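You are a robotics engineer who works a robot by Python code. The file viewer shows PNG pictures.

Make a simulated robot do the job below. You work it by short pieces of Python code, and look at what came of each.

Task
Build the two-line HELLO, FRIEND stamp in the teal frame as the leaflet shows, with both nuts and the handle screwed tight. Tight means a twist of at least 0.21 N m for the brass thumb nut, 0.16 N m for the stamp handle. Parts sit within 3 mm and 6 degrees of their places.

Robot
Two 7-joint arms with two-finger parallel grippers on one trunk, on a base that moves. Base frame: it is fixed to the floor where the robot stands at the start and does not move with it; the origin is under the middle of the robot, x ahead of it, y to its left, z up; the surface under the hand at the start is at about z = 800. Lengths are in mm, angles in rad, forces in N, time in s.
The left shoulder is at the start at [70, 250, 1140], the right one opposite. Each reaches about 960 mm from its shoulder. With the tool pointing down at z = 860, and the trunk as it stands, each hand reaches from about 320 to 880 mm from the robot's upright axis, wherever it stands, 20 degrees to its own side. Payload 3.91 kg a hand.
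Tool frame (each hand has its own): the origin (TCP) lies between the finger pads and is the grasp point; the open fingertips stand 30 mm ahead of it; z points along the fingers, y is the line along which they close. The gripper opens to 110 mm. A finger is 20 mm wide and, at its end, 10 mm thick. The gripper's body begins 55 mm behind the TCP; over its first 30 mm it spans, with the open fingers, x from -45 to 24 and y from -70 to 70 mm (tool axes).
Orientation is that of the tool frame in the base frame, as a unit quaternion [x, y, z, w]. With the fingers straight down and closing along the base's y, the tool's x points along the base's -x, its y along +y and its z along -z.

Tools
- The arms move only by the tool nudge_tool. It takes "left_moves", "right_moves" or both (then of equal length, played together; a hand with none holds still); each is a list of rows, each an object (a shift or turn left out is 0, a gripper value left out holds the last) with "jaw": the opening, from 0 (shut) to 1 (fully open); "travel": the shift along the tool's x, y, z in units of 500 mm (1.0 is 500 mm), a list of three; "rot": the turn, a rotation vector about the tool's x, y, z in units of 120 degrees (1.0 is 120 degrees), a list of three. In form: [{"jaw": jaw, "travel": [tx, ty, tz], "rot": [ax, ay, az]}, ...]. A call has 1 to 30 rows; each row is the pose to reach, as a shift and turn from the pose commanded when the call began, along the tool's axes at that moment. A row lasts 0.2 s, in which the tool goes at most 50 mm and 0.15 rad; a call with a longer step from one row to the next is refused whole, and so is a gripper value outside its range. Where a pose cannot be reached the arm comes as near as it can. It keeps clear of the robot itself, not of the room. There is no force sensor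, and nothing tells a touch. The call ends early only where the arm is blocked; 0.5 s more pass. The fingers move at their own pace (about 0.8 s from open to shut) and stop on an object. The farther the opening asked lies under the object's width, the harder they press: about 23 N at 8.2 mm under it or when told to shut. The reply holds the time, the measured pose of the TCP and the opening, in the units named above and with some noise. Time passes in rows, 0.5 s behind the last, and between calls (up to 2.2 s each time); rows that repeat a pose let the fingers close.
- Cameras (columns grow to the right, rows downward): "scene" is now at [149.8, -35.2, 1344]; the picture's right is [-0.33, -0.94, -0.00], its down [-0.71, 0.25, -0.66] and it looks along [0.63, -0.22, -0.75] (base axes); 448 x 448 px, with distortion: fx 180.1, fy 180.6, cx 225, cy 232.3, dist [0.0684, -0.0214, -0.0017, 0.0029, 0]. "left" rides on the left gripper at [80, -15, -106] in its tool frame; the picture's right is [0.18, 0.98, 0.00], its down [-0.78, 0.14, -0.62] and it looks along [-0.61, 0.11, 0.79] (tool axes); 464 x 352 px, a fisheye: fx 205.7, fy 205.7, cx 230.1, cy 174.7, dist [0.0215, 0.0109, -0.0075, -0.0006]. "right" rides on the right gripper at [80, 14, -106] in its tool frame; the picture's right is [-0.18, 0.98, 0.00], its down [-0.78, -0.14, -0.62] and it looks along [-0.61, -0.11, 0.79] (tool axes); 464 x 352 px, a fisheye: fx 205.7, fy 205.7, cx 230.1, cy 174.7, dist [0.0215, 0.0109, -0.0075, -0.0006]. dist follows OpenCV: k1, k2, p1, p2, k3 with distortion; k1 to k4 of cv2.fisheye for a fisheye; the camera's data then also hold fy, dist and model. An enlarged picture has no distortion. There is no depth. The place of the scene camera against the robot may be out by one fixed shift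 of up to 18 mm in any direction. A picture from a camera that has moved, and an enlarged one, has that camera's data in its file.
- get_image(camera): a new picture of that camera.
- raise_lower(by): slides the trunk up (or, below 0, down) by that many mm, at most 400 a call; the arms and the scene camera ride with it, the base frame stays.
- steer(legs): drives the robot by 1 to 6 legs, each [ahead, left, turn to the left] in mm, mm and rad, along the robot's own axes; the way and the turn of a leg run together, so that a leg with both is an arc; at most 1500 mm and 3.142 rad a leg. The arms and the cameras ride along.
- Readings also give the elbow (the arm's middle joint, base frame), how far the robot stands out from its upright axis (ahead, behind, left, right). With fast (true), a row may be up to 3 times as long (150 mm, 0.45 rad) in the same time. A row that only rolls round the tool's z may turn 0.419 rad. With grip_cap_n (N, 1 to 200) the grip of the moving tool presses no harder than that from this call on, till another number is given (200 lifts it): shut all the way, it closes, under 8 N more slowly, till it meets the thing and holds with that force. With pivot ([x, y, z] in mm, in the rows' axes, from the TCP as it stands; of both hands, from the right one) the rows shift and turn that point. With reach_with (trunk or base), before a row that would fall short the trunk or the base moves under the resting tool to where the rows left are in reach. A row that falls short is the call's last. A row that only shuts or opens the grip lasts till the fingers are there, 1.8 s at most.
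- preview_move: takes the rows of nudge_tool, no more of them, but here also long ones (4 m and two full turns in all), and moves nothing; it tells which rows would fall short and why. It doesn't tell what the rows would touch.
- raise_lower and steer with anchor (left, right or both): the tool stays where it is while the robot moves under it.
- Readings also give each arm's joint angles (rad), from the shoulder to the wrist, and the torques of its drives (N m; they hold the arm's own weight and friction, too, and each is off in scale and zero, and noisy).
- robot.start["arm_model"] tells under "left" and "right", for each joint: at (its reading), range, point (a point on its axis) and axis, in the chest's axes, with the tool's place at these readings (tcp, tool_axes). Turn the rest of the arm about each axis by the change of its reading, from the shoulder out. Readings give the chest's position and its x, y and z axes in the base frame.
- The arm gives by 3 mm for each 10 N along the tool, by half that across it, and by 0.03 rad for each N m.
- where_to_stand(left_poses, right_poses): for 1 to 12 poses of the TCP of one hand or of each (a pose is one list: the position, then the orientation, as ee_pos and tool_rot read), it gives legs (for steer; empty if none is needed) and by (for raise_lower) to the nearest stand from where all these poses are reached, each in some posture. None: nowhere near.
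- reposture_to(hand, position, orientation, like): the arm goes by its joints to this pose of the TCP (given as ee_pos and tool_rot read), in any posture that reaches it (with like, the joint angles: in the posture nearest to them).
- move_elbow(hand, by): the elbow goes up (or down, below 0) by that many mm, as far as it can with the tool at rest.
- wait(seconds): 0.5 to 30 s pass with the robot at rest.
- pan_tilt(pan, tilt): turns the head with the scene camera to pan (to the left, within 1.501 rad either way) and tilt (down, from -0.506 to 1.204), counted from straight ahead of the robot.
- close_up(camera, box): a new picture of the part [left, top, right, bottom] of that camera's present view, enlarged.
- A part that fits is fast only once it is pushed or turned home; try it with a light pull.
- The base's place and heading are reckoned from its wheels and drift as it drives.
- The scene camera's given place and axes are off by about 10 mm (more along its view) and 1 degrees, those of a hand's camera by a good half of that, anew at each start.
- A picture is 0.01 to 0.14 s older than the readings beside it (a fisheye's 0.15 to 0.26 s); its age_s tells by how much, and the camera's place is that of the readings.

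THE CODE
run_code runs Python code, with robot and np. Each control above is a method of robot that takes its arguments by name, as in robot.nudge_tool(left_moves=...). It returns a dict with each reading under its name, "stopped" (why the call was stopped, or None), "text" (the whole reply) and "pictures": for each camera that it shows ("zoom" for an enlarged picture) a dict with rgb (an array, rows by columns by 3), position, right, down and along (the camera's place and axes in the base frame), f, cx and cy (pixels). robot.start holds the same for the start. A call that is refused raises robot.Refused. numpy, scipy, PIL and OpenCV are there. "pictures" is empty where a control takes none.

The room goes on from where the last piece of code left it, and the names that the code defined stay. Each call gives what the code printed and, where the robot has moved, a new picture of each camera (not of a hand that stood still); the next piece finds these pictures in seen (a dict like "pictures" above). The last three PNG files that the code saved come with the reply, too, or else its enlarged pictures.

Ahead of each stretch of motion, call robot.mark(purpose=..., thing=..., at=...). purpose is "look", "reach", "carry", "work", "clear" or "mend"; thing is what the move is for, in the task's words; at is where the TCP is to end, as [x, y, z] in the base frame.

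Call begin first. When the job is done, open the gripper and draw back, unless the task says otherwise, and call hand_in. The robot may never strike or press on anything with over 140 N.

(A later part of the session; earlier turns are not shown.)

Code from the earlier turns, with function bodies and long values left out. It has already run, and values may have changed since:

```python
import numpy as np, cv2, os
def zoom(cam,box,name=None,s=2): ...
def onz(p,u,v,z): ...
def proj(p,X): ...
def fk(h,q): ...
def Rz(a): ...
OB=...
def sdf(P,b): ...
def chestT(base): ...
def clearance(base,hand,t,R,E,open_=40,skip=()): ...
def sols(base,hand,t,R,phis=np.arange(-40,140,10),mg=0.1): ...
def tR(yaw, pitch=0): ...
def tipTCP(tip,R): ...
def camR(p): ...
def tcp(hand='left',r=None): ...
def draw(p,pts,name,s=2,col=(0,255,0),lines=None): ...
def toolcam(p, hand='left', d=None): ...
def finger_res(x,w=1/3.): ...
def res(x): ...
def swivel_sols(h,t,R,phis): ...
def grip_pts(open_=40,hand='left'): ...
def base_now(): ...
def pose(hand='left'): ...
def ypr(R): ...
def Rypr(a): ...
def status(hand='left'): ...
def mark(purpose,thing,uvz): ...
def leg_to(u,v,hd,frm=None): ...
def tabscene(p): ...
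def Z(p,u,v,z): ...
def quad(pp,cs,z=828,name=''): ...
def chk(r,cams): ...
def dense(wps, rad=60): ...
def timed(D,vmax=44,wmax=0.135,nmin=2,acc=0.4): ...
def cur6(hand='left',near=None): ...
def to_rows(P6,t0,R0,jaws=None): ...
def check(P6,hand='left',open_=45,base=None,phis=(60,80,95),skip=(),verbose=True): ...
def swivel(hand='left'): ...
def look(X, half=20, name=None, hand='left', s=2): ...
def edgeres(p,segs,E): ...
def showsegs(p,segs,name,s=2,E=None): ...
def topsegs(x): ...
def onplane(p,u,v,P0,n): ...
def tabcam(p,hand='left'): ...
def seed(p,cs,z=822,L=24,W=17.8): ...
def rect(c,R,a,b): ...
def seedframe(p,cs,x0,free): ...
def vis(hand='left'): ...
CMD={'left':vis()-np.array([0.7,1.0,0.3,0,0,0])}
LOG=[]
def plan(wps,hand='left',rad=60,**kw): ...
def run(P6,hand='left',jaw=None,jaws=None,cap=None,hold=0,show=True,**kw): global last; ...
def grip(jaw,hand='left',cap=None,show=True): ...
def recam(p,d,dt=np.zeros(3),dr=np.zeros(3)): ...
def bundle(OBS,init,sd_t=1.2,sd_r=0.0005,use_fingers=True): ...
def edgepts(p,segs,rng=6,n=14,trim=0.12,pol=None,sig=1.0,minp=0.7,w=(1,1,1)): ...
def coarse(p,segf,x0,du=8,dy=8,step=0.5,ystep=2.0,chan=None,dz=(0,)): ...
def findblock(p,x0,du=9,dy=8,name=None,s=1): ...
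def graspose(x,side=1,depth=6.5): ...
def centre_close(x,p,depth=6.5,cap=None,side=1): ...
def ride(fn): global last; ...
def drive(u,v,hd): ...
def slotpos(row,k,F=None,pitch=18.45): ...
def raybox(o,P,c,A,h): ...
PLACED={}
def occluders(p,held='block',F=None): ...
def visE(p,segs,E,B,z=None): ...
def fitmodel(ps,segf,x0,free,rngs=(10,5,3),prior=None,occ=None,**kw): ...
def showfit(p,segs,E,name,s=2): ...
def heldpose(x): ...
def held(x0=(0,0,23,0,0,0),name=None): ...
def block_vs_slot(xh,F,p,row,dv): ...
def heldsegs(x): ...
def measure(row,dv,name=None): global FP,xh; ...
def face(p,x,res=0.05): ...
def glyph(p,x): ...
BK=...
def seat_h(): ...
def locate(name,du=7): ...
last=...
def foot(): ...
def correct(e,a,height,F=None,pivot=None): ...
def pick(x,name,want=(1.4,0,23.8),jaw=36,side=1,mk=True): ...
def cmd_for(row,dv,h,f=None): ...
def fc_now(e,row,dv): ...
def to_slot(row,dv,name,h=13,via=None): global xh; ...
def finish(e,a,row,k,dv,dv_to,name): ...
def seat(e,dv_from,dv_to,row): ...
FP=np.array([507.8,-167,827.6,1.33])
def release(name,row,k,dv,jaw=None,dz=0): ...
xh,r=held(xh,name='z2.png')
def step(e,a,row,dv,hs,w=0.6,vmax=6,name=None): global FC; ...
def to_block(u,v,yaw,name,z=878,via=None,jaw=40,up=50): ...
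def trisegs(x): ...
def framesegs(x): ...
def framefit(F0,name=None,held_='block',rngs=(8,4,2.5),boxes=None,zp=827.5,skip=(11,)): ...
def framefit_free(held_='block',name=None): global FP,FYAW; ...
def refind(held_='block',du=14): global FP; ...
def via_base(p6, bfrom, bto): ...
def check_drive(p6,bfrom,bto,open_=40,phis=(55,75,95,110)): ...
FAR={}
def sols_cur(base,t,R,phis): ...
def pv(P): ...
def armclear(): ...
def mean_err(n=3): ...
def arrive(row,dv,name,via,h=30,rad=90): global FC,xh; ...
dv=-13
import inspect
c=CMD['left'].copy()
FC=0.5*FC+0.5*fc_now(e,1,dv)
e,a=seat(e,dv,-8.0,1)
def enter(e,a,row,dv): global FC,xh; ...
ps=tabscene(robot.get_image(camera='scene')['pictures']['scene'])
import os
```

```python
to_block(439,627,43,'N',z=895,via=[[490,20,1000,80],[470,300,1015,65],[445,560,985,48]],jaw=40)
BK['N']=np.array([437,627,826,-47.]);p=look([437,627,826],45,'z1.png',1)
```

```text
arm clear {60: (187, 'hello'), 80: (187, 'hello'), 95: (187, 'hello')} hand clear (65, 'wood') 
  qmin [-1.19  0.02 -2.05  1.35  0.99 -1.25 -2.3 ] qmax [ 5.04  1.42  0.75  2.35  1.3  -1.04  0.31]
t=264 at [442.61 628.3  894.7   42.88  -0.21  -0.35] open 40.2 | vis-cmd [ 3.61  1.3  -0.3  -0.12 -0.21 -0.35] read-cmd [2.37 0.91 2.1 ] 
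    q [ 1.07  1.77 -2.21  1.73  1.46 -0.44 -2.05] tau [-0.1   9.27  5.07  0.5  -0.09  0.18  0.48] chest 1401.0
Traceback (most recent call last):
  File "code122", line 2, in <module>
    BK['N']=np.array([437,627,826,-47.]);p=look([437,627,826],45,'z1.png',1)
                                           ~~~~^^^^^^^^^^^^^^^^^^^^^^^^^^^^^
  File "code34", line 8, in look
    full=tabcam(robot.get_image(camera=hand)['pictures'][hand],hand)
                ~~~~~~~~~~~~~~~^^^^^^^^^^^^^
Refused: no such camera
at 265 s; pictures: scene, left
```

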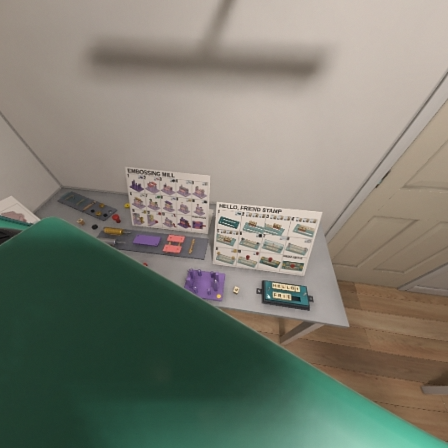

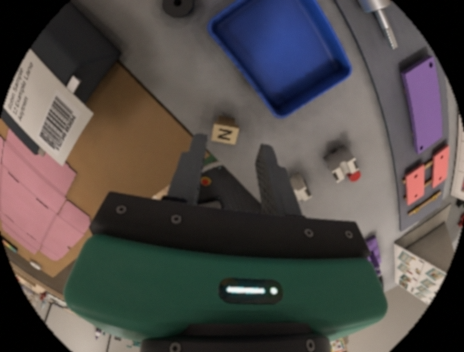

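```python
p=look([437,627,826],55,'z2.png',s=2)
full=tabcam(robot.get_image(camera='left')['pictures']['left']);print(onz(full,226,133,826) if True else '')
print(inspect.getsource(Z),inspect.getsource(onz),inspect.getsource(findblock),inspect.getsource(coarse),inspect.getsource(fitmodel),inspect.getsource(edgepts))
```

```text
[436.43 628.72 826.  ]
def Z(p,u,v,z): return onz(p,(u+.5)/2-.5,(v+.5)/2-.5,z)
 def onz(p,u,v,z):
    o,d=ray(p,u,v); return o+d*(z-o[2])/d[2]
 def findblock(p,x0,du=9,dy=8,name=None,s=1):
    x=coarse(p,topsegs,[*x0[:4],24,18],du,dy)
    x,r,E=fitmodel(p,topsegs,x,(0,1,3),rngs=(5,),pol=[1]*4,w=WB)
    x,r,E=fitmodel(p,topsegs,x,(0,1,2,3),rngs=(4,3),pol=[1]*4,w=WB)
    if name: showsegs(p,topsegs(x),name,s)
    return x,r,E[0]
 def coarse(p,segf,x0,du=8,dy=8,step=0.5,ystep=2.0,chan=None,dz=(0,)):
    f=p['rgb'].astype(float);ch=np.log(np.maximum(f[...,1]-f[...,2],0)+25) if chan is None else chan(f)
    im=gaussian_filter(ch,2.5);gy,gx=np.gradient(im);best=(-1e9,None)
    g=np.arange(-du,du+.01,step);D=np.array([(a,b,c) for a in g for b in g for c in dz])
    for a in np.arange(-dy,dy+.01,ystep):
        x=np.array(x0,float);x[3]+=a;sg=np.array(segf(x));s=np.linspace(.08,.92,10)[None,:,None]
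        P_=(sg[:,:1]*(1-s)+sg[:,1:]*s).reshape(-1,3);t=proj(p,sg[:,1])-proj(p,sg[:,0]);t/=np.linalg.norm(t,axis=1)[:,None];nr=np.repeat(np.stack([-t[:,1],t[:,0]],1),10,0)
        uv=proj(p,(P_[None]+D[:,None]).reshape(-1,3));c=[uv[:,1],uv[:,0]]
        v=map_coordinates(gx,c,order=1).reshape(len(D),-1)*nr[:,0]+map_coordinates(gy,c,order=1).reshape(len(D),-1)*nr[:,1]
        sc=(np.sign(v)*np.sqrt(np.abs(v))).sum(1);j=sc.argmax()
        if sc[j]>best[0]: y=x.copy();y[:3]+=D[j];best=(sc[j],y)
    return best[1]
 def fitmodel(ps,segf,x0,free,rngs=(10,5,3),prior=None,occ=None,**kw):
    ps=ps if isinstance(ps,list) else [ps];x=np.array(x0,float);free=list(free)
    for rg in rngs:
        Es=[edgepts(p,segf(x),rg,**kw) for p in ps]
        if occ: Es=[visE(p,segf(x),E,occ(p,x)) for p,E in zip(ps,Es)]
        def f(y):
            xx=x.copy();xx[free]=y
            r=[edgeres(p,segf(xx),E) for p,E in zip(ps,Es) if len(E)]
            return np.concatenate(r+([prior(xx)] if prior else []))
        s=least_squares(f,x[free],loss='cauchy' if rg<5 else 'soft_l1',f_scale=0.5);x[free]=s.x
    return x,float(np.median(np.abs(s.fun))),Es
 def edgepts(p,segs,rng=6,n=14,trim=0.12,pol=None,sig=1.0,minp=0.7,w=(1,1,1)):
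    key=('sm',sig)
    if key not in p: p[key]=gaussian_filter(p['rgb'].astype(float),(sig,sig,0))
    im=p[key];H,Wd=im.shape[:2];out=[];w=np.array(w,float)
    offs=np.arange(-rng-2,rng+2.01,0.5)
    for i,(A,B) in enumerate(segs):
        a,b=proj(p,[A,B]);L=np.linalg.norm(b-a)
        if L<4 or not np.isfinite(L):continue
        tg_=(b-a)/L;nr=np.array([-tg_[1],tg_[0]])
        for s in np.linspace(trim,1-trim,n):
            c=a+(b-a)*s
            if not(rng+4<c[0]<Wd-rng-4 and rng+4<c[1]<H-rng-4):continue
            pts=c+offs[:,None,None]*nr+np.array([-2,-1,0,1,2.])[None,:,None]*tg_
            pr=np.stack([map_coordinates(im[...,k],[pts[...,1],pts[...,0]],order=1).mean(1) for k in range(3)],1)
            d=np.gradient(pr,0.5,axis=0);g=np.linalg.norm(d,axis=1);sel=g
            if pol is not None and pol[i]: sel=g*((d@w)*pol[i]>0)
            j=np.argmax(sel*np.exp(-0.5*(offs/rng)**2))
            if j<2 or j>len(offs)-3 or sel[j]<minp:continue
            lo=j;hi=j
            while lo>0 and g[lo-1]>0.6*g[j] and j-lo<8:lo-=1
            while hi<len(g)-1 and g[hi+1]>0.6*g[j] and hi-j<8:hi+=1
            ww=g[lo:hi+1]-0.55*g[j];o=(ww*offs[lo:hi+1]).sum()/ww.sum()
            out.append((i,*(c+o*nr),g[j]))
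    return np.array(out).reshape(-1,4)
at 265 s; pictures: z2.png
```

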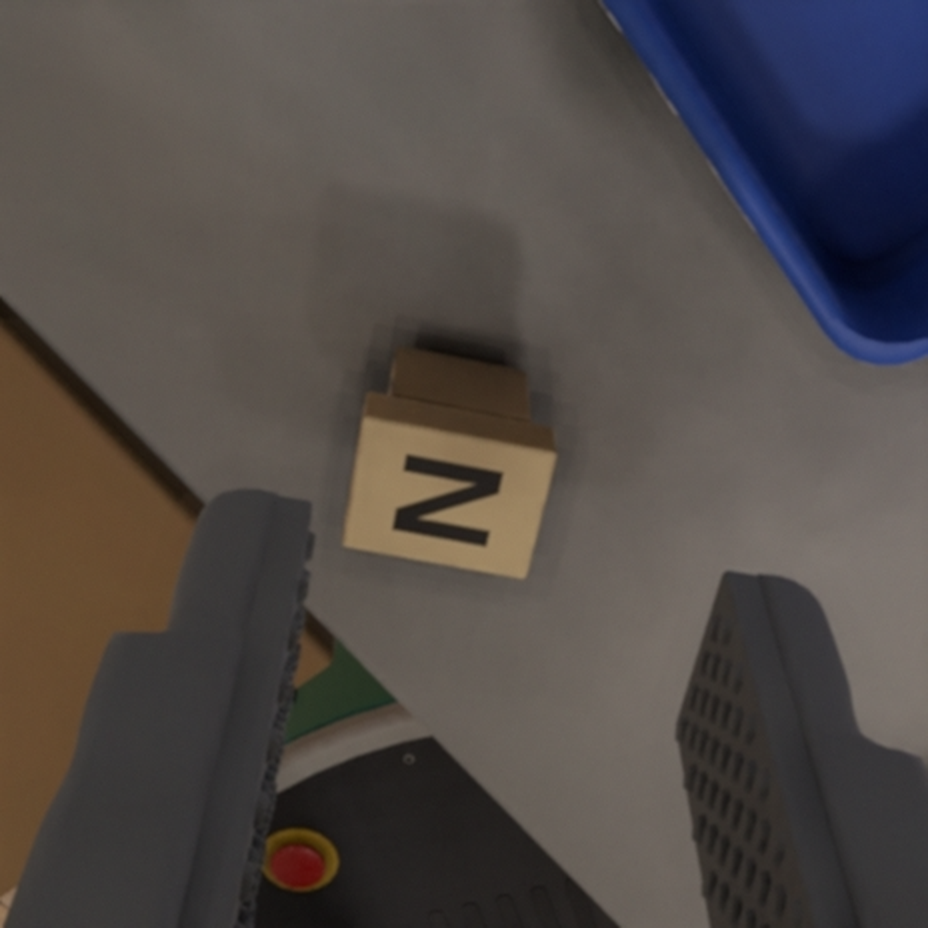

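```python
x=locate('N');pick(x,'N')
dv=-31.5
e,a=to_slot(1,dv,'N',via=[[450,540,990,52],[470,300,1015,68],[485,20,1005,84]])
```

```text
N [434.55 627.9  825.66 -48.33  24.    18.  ] res 0.38
   before closing: top-face fit [ 1.07 -1.99 21.98] side fit [ 1.88 -2.16 20.63  0.35  0.04  0.13] res 0.30 0.20 dyaw -0.06
   opening 23.1
  arm clear {60: (166, 'printer'), 80: (166, 'printer'), 95: (166, 'printer')} hand clear (39, 'wood') 
  qmin [-1.19 -0.03 -2.04  1.3   0.98 -1.25 -2.35] qmax [ 5.06  1.41  0.73  2.35  1.36 -1.04  0.33]
t=274 at [ 487.75 -198.56  887.16   91.21    0.25   -0.41] open 23.1 | vis-cmd [ 1.49  1.25  0.87 -0.02  0.25 -0.41] read-cmd [0.97 0.18 1.32] 
    q [ 0.98  0.06 -1.68  1.35  1.   -1.33  0.19] tau [22.34 -5.65  8.65  3.86 -0.16  0.07  0.44] chest 1401.1
   held [ 1.1  -0.2  22.94  0.25 -0.57 -0.2 ] res 0.18
   frame [ 504.54 -164.37  827.      1.56] res 0.16 [51, 32, 31] -> e [ 2.19 -1.22 12.91] ang [-0.15 -0.   -0.97]
   FC now [ 502.71 -165.43  826.13]
at 274 s; pictures: scene, left, z1.png, z2.png, z3.png
```

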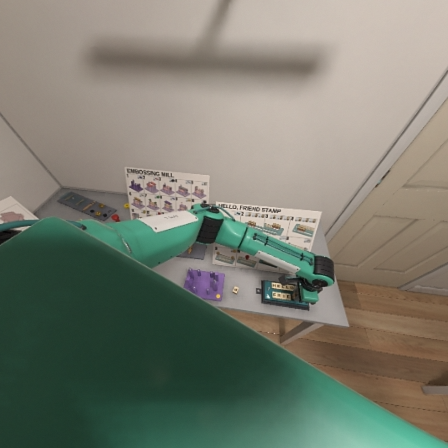

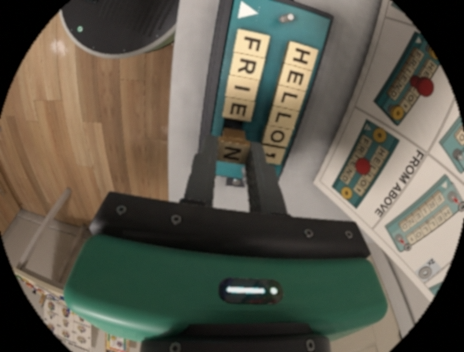

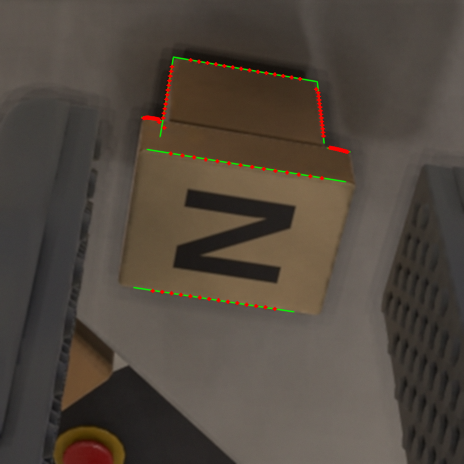

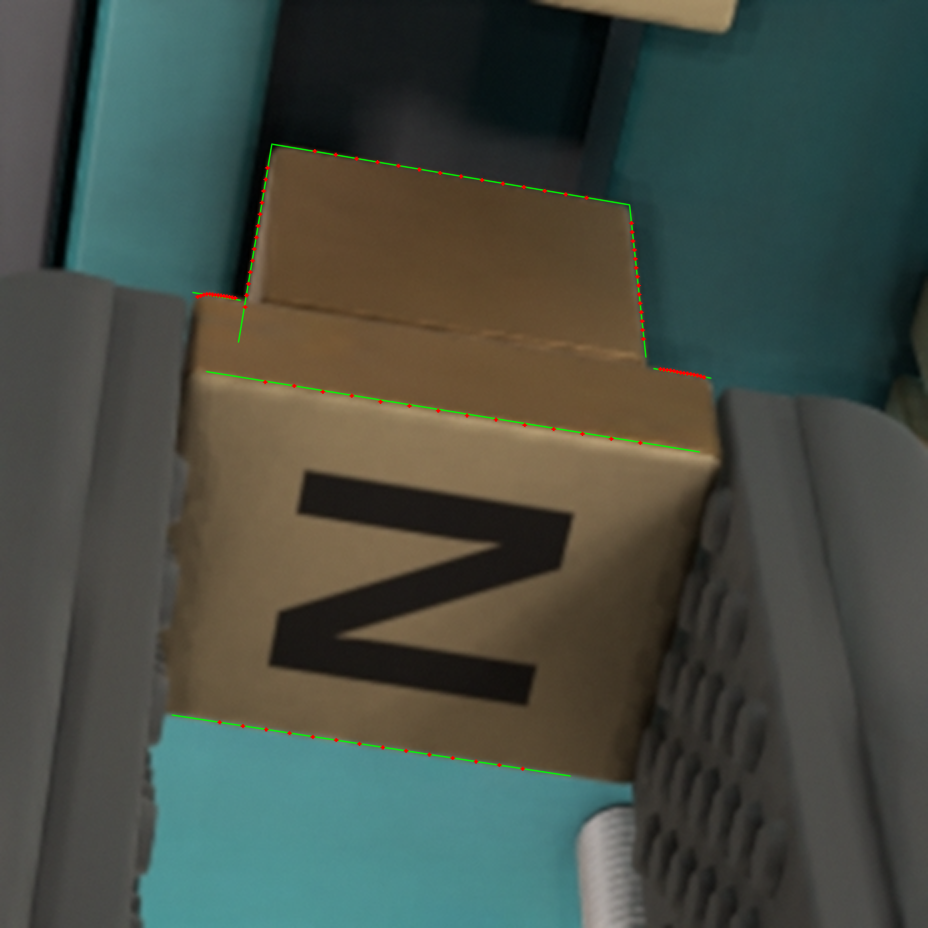

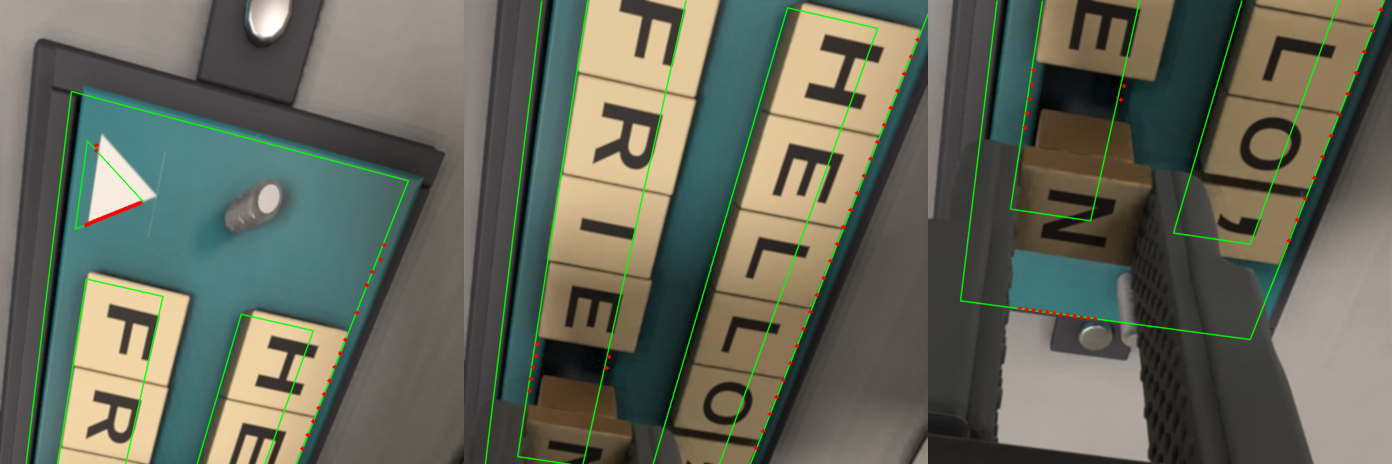

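```python
refind();e,a=measure(1,dv,'z3.png');print(fc_now(e,1,dv),FC)
```

```text
   coarse frame [ 506.54 -163.37  827.5     1.12]
   frame [ 506.84 -163.2   828.44    1.28] res 0.18 [162, 52, 34] -> e [ 0.03 -2.43 11.48] ang [ 0.14 -0.   -0.97]
[ 505.01 -164.25  827.56] [ 504.77 -166.11  826.28]
at 274 s; pictures: z3.png
```

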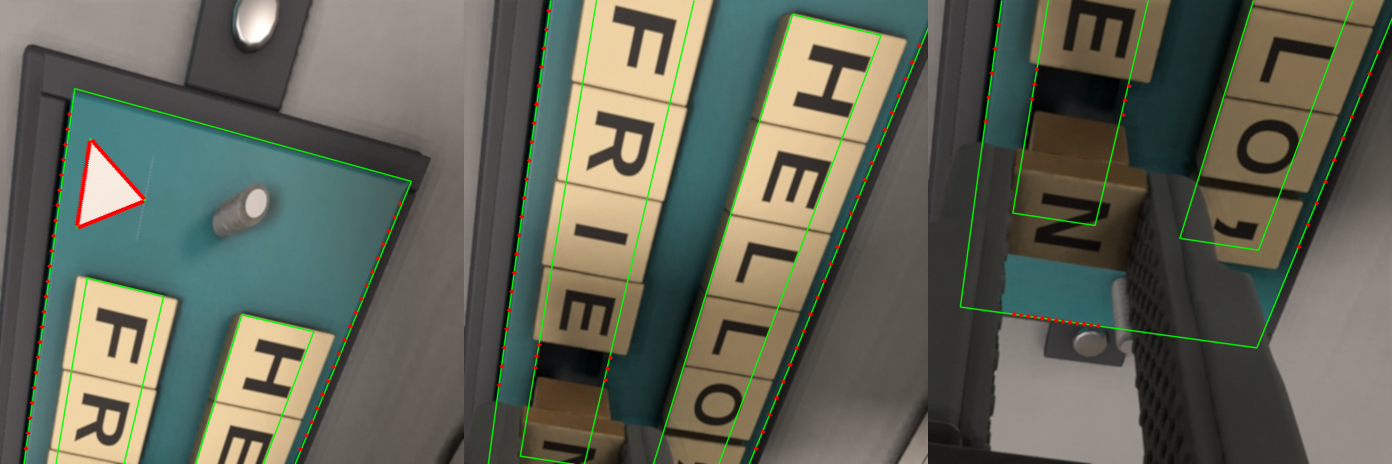

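```python
e,a=step(e,a,1,dv,[7,2.5],w=0.4,vmax=8)
if abs(e[0])>1.0: e,a=step(e,a,1,dv,[2],w=0.7,vmax=4)
finish(e,a,1,4,dv,-25.7,'N')
```

```text
frame [ 505.48 -164.46  827.56    1.21] res 0.19 [162, 47, 30] -> e [-0.09  0.6   2.96] ang [-0.31 -0.23 -0.28]
   FC now [ 505.01 -165.99  826.33]
   frame [ 506.15 -167.33  827.17    1.29] res 0.18 [162, 46, 29] -> e [-0.44  0.49 -0.33] ang [0.23 0.06 0.02]
   FC now [ 505.19 -166.26  824.2 ]
   on the rim: sliding 1.0 load 2.274586553486074
   frame [ 504.94 -165.38  827.05    1.28] res 0.17 [162, 46, 27] -> e [ 0.62  1.56 -2.58] ang [ 0.21 -0.09  0.34]
   frame [ 506.39 -165.04  825.87    1.11] res 0.20 [163, 43, 48] -> e [  0.54  -1.64 -16.37] ang [ 0.21 -0.07  0.33]
at 280 s; pictures: scene, left, z2.png
```

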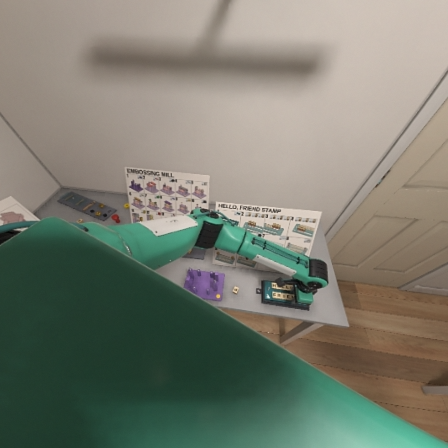

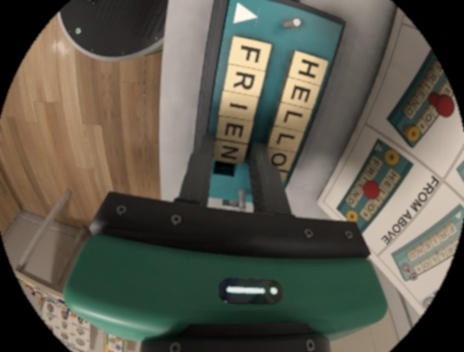

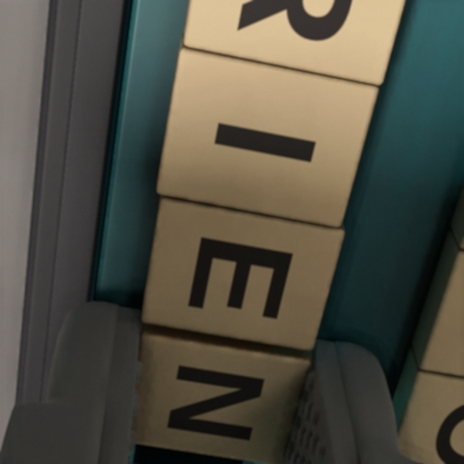

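```python
FP,r,p_,n_=framefit(FP,'z3.png',held_=None);print(FP,r,n_)
p=tabcam(zoom('left',[200,115,270,185],'z1.png',2))
def fcoord(X): return Rz(-np.radians(FP[3]))@(np.array(X)-FP[:3])
print(last['left_opening'])
```

```text
[ 504.98 -166.07  827.75    1.23] 0.15145403434544846 [162, 45, 54]
27.9
at 280 s; pictures: z3.png, z1.png
```

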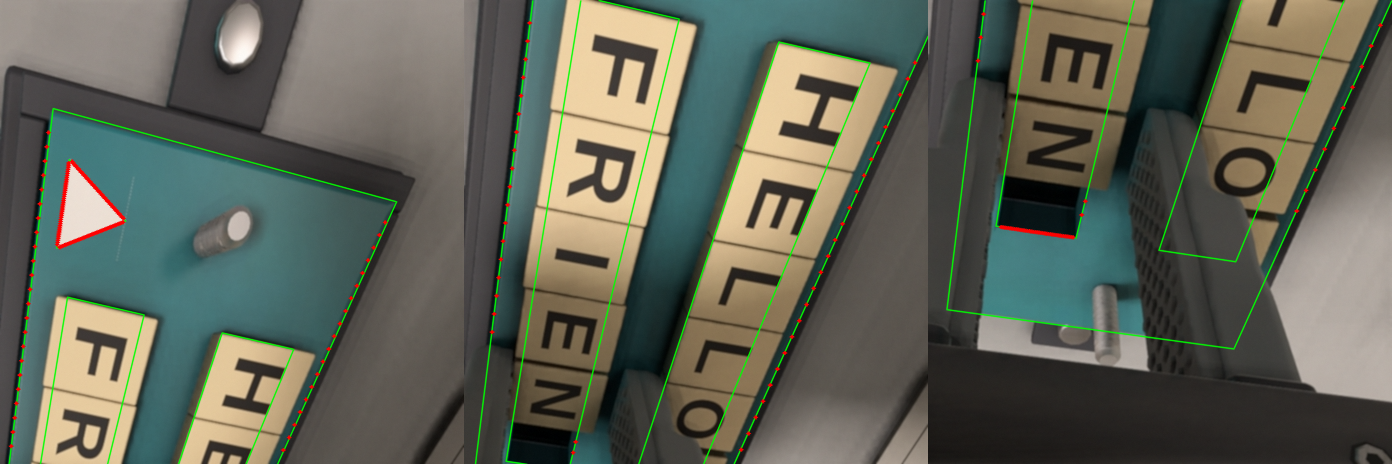

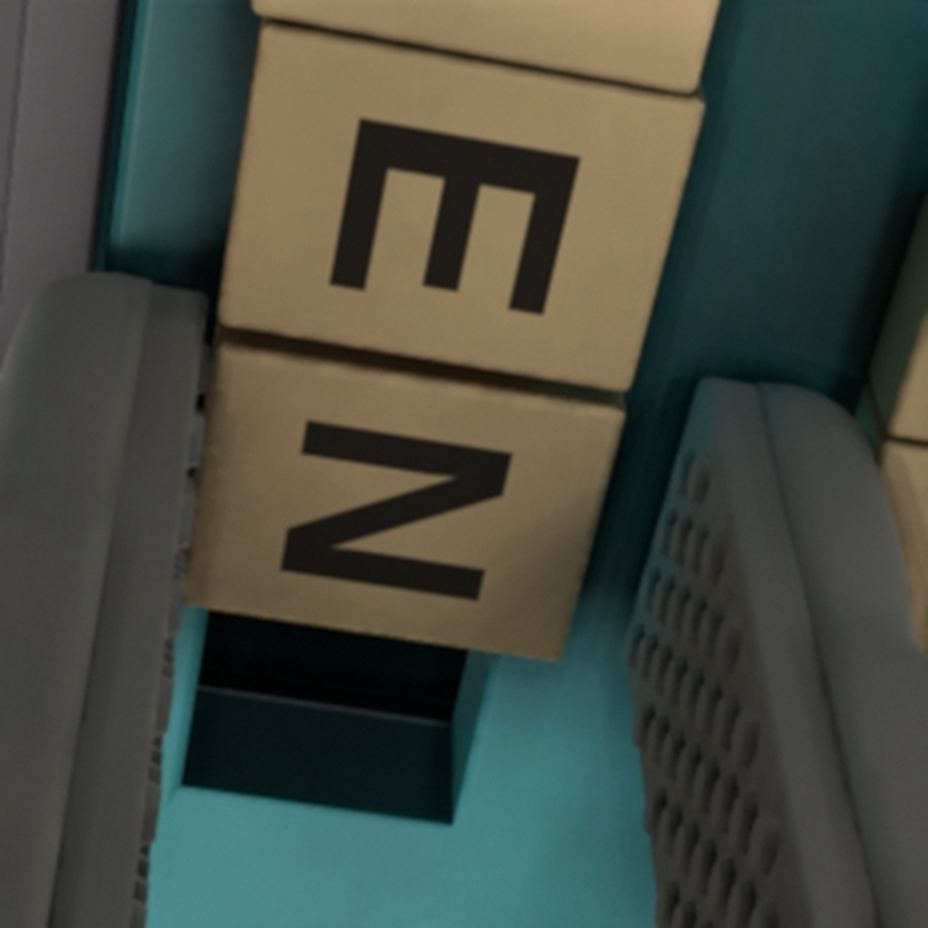

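```python
zt=FP[2]+7.2
for nm,(u,v) in dict(Nend=(380,634),Nstart=(420,372),Eend=(420,355),Estart=(480,60)).items(): print(nm,fcoord(Z(p,u,v,zt)))
print('slot end',fcoord(Z(p,320,803,FP[2])))
```

```text
Nend [-18.27 -36.18   7.2 ]
Nstart [-19.15 -18.07   7.2 ]
Eend [-19.34 -17.     7.2 ]
Estart [-19.4    0.68   7.2 ]
slot end [-19.15 -55.18   0.  ]
at 280 s; pictures: none, as the robot has not moved
```

```python
mark('work','letter block N',CMD['left'][:3]+[0,2,0])
c=CMD['left'].copy()
run([c],jaw=19,show=False);print(last['left_opening'])
run([c+[0,1.2,0.2,0,0,0],c+[0,2.4,0.2,0,0,0],c+[0,2.4,0.2,0,0,0]],show=False)
release('N',1,4,-26.2,jaw=29.5)
FP,r,p_,n_=framefit(FP,held_=None);p=tabcam(zoom('left',[200,115,270,185],'z1.png',2))
```

```text
23.3
at 282 s; pictures: scene, left, z1.png
```

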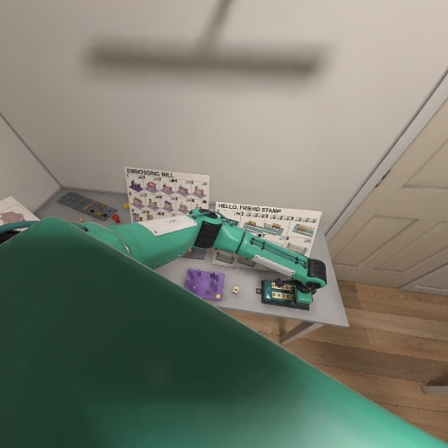

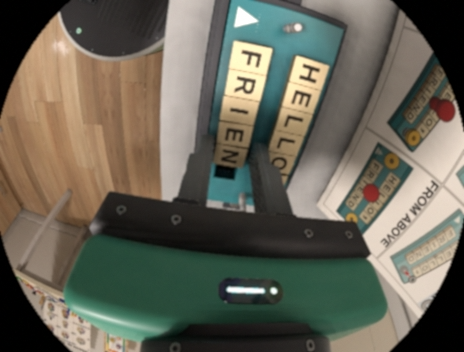

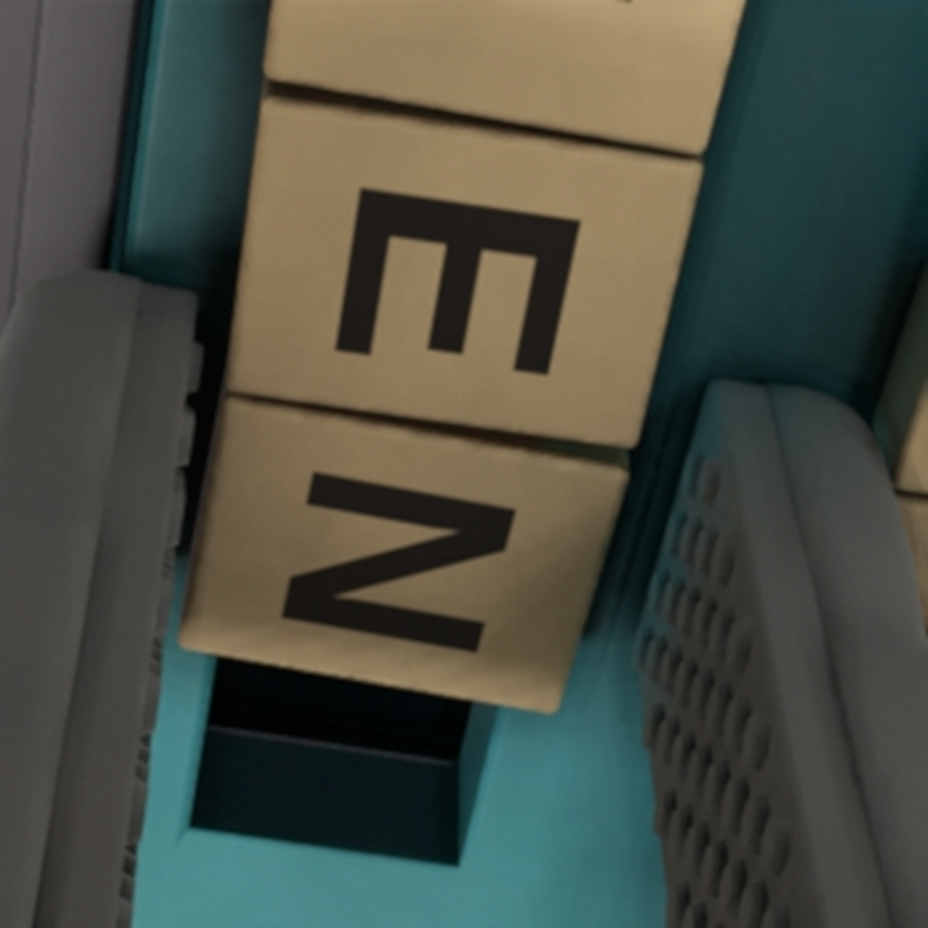

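```python
zt=FP[2]+7.2
for nm,(u,v) in dict(Nend=(370,681),NendL=(200,652),NendR=(545,711),Nstart=(420,428),Eend=(420,418),Estart=(480,126),Iend=(480,117)).items(): print(nm,fcoord(Z(p,u,v,zt)))
print('slot end',fcoord(Z(p,325,846,FP[2])),fcoord(Z(p,192,827,FP[2])),fcoord(Z(p,458,865,FP[2])))
print(FAR, base_now(), OB['pink'],OB['printer'])
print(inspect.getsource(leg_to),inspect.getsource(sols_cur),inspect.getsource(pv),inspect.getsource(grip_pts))
```

```text
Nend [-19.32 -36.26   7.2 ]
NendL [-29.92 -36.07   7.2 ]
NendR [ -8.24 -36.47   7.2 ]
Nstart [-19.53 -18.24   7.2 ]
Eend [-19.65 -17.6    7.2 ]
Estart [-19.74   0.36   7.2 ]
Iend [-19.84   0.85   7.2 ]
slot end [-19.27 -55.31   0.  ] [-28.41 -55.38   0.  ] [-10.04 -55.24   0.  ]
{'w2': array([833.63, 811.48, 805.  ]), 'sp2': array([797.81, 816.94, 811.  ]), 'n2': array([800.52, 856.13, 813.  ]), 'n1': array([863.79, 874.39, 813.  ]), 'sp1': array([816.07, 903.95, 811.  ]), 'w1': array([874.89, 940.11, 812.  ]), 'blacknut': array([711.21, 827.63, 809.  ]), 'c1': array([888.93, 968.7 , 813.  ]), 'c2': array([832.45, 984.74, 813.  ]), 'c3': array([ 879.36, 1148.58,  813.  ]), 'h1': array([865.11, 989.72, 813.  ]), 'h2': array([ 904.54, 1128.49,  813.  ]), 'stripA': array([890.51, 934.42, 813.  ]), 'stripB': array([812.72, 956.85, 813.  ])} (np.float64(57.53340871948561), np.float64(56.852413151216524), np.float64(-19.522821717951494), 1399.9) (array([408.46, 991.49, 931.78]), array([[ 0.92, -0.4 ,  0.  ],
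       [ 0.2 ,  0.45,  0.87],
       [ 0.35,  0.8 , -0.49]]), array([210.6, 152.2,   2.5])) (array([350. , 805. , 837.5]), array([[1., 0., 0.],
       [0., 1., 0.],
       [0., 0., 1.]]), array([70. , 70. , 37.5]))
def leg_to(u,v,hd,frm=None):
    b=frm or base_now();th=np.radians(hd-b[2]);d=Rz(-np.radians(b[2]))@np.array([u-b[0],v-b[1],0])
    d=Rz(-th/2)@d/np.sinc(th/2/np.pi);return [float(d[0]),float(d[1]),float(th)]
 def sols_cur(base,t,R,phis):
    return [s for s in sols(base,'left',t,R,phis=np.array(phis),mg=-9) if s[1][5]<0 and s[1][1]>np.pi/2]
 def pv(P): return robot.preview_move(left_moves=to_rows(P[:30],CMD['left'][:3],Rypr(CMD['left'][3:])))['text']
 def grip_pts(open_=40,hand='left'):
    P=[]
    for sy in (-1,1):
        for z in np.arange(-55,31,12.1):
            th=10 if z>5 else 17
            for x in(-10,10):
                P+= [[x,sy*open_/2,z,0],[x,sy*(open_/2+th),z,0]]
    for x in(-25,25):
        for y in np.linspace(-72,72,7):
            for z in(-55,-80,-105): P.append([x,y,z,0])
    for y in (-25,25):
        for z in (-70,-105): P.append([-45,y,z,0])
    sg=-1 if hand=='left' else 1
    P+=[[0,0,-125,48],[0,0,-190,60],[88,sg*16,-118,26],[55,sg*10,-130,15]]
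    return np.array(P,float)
at 282 s; pictures: none, as the robot has not moved
```

```python
PLACED[(1,4)]=-27.2
targets={'fr+':([505,-95,872],91),'fr-':([505,-237,872],91),'sp1':([816,904,836],None),'n1':([864,874,836],None),'w1':([875,940,840],None),'D':([726,909,850],67),'hd':([770,725,860],None)}
def evalstand(b,phis=np.array([40,60,80,100,115])):
    out={}
    for k,(t,yaw) in targets.items():
        R=Rypr([yaw if yaw is not None else 200,0,0])
        ss=[s for s in sols(b,'left',t,R,phis=phis,mg=-9) if s[1][5]<0]
        if not ss: out[k]=None;continue
        d={}
        for ph,q,m,E in ss:
            a_,g_=clearance(b,'left',np.array(t,float),R,E,30);d[int(round(ph))]=(int(a_[0]),round(float(q[3]),2))
        out[k]=d
    return out
for b in [(345,290,-14,1400),(345,220,-20,1400),(330,180,-25,1400),(300,200,-30,1400),(345,200,-35,1400),(345,160,-10,1400)]:
    print(b)
    for k,v in evalstand(b).items(): print('   ',k,v)
print([ (round(l[0]),round(l[5])) for l in LOG[::25]])
print(robot.start['arm_model']['left'])
```

```text
(345, 290, -14, 1400)
    fr+ {40: (168, 0.97), 60: (162, 0.97), 80: (136, 0.97), 100: (110, 0.97), 115: (102, 0.97)}
    fr- None
    sp1 {40: (101, 1.29), 60: (75, 1.29), 80: (54, 1.29), 100: (50, 1.29), 115: (55, 1.29)}
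    n1 {40: (108, 1.24), 60: (108, 1.24), 80: (87, 1.24), 100: (77, 1.24), 115: (83, 1.24)}
    w1 {40: (97, 1.01), 60: (97, 1.01), 80: (77, 1.01), 100: (64, 1.01), 115: (67, 1.01)}
    D {40: (44, 1.5), 60: (32, 1.5), 80: (26, 1.5), 100: (28, 1.5), 115: (32, 1.5)}
    hd {40: (90, 1.81), 60: (90, 1.81), 80: (90, 1.81), 100: (90, 1.81), 115: (90, 1.81)}
(345, 220, -20, 1400)
    fr+ {40: (168, 1.35), 60: (143, 1.35), 80: (106, 1.35), 100: (61, 1.35), 115: (34, 1.35)}
    fr- {40: (172, 0.57), 60: (172, 0.57), 80: (169, 0.57), 100: (152, 0.57), 115: (145, 0.57)}
    sp1 {40: (114, 1.07), 60: (97, 1.07), 80: (88, 1.07), 100: (86, 1.07), 115: (90, 1.07)}
    n1 {40: (108, 1.04), 60: (108, 1.04), 80: (108, 1.04), 100: (108, 1.04), 115: (108, 1.04)}
    w1 {40: (97, 0.71), 60: (97, 0.71), 80: (97, 0.71), 100: (97, 0.71), 115: (97, 0.71)}
    D {40: (53, 1.28), 60: (46, 1.28), 80: (43, 1.28), 100: (43, 1.28), 115: (46, 1.28)}
    hd {40: (90, 1.72), 60: (90, 1.72), 80: (90, 1.72), 100: (90, 1.72), 115: (90, 1.72)}
(330, 180, -25, 1400)
    fr+ {40: (168, 1.54), 60: (136, 1.54), 80: (95, 1.54), 100: (49, 1.54), 115: (9, 1.54)}
    fr- {40: (172, 0.95), 60: (161, 0.95), 80: (134, 0.95), 100: (97, 0.95), 115: (79, 0.95)}
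    sp1 {40: (124, 0.84), 60: (115, 0.84), 80: (109, 0.84), 100: (109, 0.84), 115: (112, 0.84)}
    n1 {40: (108, 0.82), 60: (108, 0.82), 80: (108, 0.82), 100: (108, 0.82), 115: (108, 0.82)}
    w1 None
    D {40: (59, 1.08), 60: (55, 1.08), 80: (52, 1.08), 100: (53, 1.08), 115: (55, 1.08)}
    hd {40: (90, 1.61), 60: (90, 1.61), 80: (90, 1.61), 100: (90, 1.61), 115: (90, 1.61)}
(300, 200, -30, 1400)
    fr+ {40: (168, 1.52), 60: (138, 1.52), 80: (98, 1.52), 100: (53, 1.52), 115: (16, 1.52)}
    fr- {40: (172, 0.93), 60: (165, 0.93), 80: (140, 0.93), 100: (105, 0.93), 115: (89, 0.93)}
    sp1 {40: (123, 0.82), 60: (114, 0.82), 80: (108, 0.82), 100: (107, 0.82), 115: (110, 0.82)}
    n1 {40: (108, 0.8), 60: (108, 0.8), 80: (108, 0.8), 100: (108, 0.8), 115: (108, 0.8)}
    w1 None
    D {40: (58, 1.07), 60: (54, 1.07), 80: (51, 1.07), 100: (52, 1.07), 115: (54, 1.07)}
    hd {40: (90, 1.59), 60: (90, 1.59), 80: (90, 1.59), 100: (90, 1.59), 115: (90, 1.59)}
(345, 200, -35, 1400)
    fr+ {40: (165, 1.57), 60: (130, 1.57), 80: (87, 1.57), 100: (41, 1.57), 115: (1, 1.57)}
    fr- {40: (172, 1.01), 60: (150, 1.01), 80: (120, 1.01), 100: (79, 1.01), 115: (54, 1.01)}
    sp1 {40: (127, 0.91), 60: (118, 0.91), 80: (112, 0.91), 100: (112, 0.91), 115: (116, 0.91)}
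    n1 {40: (108, 0.92), 60: (108, 0.92), 80: (108, 0.92), 100: (108, 0.92), 115: (108, 0.92)}
    w1 {40: (97, 0.46), 60: (97, 0.46), 80: (97, 0.46), 100: (97, 0.46), 115: (97, 0.46)}
    D {40: (60, 1.11), 60: (57, 1.11), 80: (55, 1.11), 100: (56, 1.11), 115: (57, 1.11)}
    hd {40: (90, 1.66), 60: (90, 1.66), 80: (90, 1.66), 100: (90, 1.66), 115: (90, 1.66)}
(345, 160, -10, 1400)
    fr+ {40: (168, 1.47), 60: (143, 1.47), 80: (106, 1.47), 100: (59, 1.47), 115: (36, 1.47)}
    fr- {40: (172, 0.85), 60: (172, 0.85), 80: (154, 0.85), 100: (125, 0.85), 115: (114, 0.85)}
    sp1 {40: (121, 0.77), 60: (112, 0.77), 80: (106, 0.77), 100: (105, 0.77), 115: (107, 0.77)}
    n1 {40: (108, 0.73), 60: (108, 0.73), 80: (108, 0.73), 100: (108, 0.73), 115: (108, 0.73)}
    w1 None
    D {40: (57, 1.06), 60: (52, 1.06), 80: (49, 1.06), 100: (49, 1.06), 115: (51, 1.06)}
    hd {40: (90, 1.56), 60: (90, 1.56), 80: (90, 1.56), 100: (90, 1.56), 115: (90, 1.56)}
[(33, 1398), (84, 1397), (144, 1398), (192, 1397), (250, 1403)]
{'at': [1.61495, 0.27978, -1.14232, 1.44461, 1.55561, -2.01202, 1.17112], 'range': [[-1.15192, 2.96706], [-0.40143, 2.56563], [-2.56563, 2.56563], [0.03491, 2.51327], [-2.86234, 2.86234], [-2.00713, 2.00713], [-3.00197, 3.00197]], 'point': [[65.9, 176.1, 0.3], [65.9, 251.7, 0.2], [181.1, 284.8, 5.7], [454.6, 344.6, 26.9], [514.5, 253.8, 77.7], [602.5, 44.5, 186.1], [602.8, 44.4, 131.1]], 'axis': [[0.0, -1.0, 0.0015], [-0.0477, 0.0015, 0.9989], [-0.96, -0.2761, -0.0454], [0.1579, -0.4007, -0.9025], [-0.35, 0.8319, -0.4306], [-0.9209, -0.3899, -0.0048], [-0.006, 0.0018, 1.0]], 'slides': [False, False, False, False, False, False, False], 'tcp': [603.7, 44.2, -3.9], 'tool_axes': [[-1.0, -0.0007, -0.006], [-0.0007, 1.0, -0.0018], [0.006, -0.0018, -1.0]], 'A': array([[ 0.  ,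 -1.  ,  0.  ],
       [-0.05,  0.  ,  1.  ],
       [-0.96, -0.28, -0.05],
       [ 0.16, -0.4 , -0.9 ],
       [-0.35,  0.83, -0.43],
       [-0.92, -0.39, -0.  ],
       [-0.01,  0.  ,  1.  ]]), 'P': array([[ 65.9, 176.1,   0.3],
       [ 65.9, 251.7,   0.2],
       [181.1, 284.8,   5.7],
       [454.6, 344.6,  26.9],
       [514.5, 253.8,  77.7],
       [602.5,  44.5, 186.1],
       [602.8,  44.4, 131.1]]), 'q0': array([ 1.61,  0.28, -1.14,  1.44,  1.56, -2.01,  1.17]), 'lim': array([[-1.15,  2.97],
       [-0.4 ,  2.57],
       [-2.57,  2.57],
       [ 0.03,  2.51],
       [-2.86,  2.86],
       [-2.01,  2.01],
       [-3.  ,  3.  ]]), 'R0': array([[-1.  , -0.  ,  0.01],
       [-0.  ,  1.  , -0.  ],
       [-0.01, -0.  , -1.  ]]), 't0': array([603.7,  44.2,  -3.9])}
at 282 s; pictures: none, as the robot has not moved
```

```python
B2=(338,228,-22)
hov=[728,900,1040,67,0,0]
h0=via_base(hov,base_now(),B2);print(h0)
c=CMD['left']
P=plan([[c[0],c[1],c[2]+55,c[3]],[495,20,1005,85],[475,300,1035,78],h0],rad=[24,90,90]);check(P,open_=40);check_drive(h0,base_now(),B2)
print(len(P),pv(P))
P2=timed(dense([np.array(hov,float),[725.6,909.1,930,67,0,0],[725.6,909.1,885,67,0,0]],40));check(P2,base=(*B2,1400),phis=(40,60,80,100,115),open_=40)
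```

```text
[ 418.12  745.08 1040.     69.48    0.      0.  ]
  arm clear {60: (186, 'hello'), 80: (186, 'hello'), 95: (186, 'hello')} hand clear (75, 'purple') 
  qmin [-1.01 -0.02 -2.05  1.29  1.04 -1.27 -2.15] qmax [ 5.04  1.46  1.11  2.38  1.43 -1.04  0.33]
  drive clear (50, 'pink')
25 every row is in reach
  arm clear {40: (62, 'pink'), 60: (57, 'pink'), 80: (52, 'pink'), 100: (51, 'pink'), 115: (54, 'pink')} hand clear (41, 'pink') 
  qmin [-1.13  0.87  0.66  1.38  1.3  -1.22 -2.25] qmax [ 5.06  0.88  1.06  1.64  1.41 -1.06 -2.16]
at 282 s; pictures: scene
```

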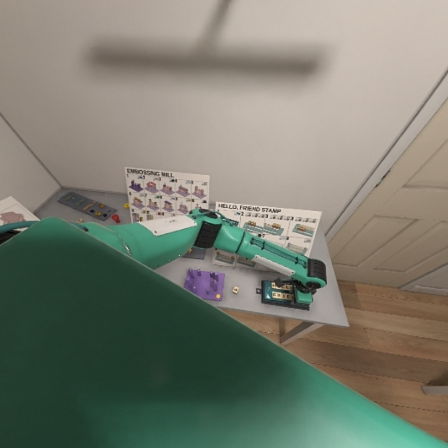

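```python
def go_far(hov,B,thing,uvz,jaw,up=55,via=None,purpose='reach'):
    h0=via_base(hov,base_now(),B);c=CMD['left'];mark(purpose,thing,uvz)
    y=lambda s:c[3]*(1-s)+h0[3]*s
    via=via or [[495,20,1005,y(.25)],[475,300,1035,y(.6)]]
    P=plan([[c[0],c[1],c[2]+up,c[3]]]+via+[h0],rad=[24]+[90]*len(via));check(P,open_=jaw);check_drive(h0,base_now(),B,open_=jaw)
    run(P,jaws=[None]*3+[jaw]*(len(P)-3));drive(*B);print(armclear(),swivel())
go_far([742,892,1030,67,0,0],B2,'letter block D',(725.6,909.1,850),40)
p=look([725.6,909.1,826],70,'z1.png')
```

```text
arm clear {60: (186, 'hello'), 80: (186, 'hello'), 95: (186, 'hello')} hand clear (76, 'purple') 
  qmin [-0.94 -0.02 -2.05  1.29  1.04 -1.27 -2.12] qmax [ 5.08  1.46  1.07  2.38  1.42 -1.04  0.33]
  drive clear (55, 'pink')
t=288 at [ 434.1   740.24 1027.54   69.18    0.08   -0.48] open 40.2 | vis-cmd [ 1.64  2.55 -2.46 -0.29  0.08 -0.48] read-cmd [ 2.52  3.5  -2.  ] 
    q [ 1.13  2.08 -1.95  1.65  1.8  -0.79 -2.17] tau [-3.96  8.03  8.94 -2.2  -0.07  0.07  0.52] chest 1402.2
base [ 349.82  229.5   -22.56 1403.6 ] hand [ 752.69  889.69 1031.97   66.7    -0.27    0.19] None
((np.float64(163.96184659369558), 'pink'), (np.float64(75.29338600954124), 'pink')) 48.00000000000001
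at 290 s; pictures: scene, right, left, z1.png
```

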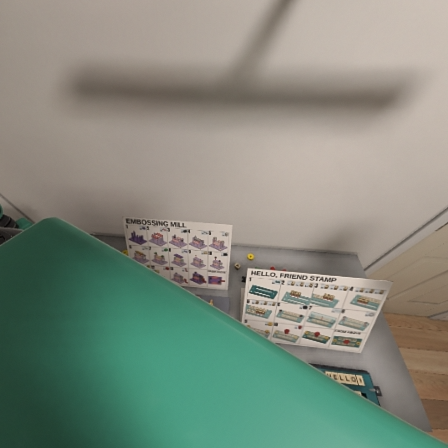

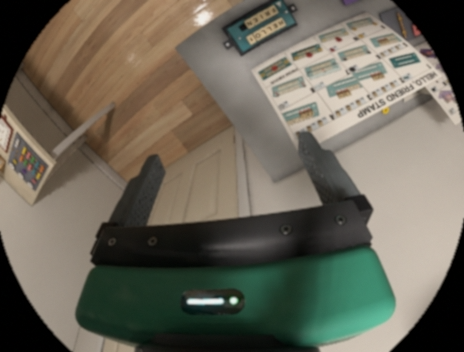

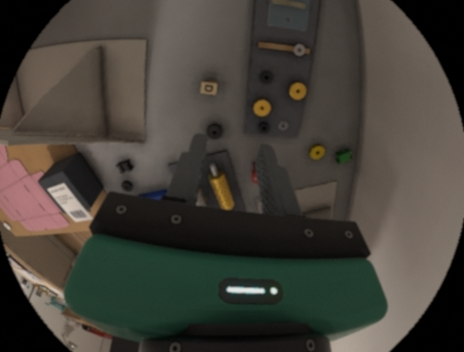

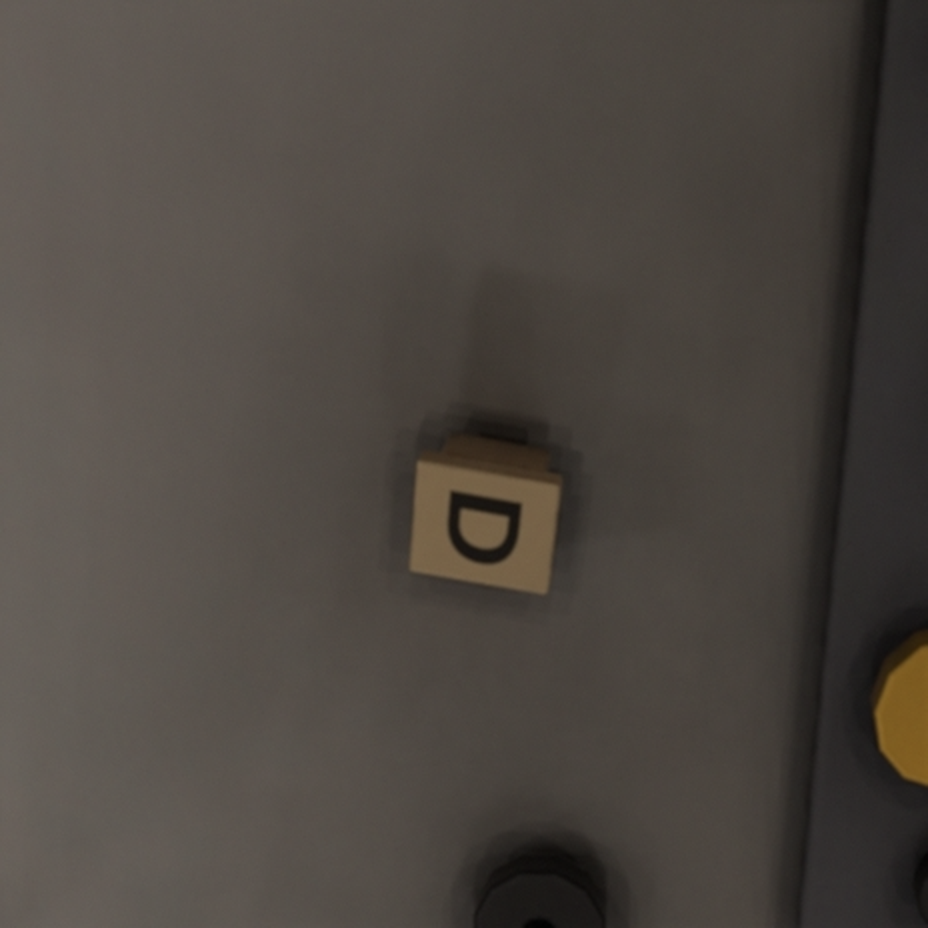

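```python
x=Z(p,485,526,826);print(x)
BK['D']=np.r_[x,-23.];x=locate('D')
PT1=tabcam(zoom('left',[240,60,320,140],'z2.png',2))
PT1b=tabcam(zoom('left',[245,0,325,70],'z3.png',2))
```

```text
[724.89 909.23 826.  ]
D [724.52 908.99 826.4  -22.74  24.    18.  ] res 0.26
at 290 s; pictures: z1.png, z2.png, z3.png
```

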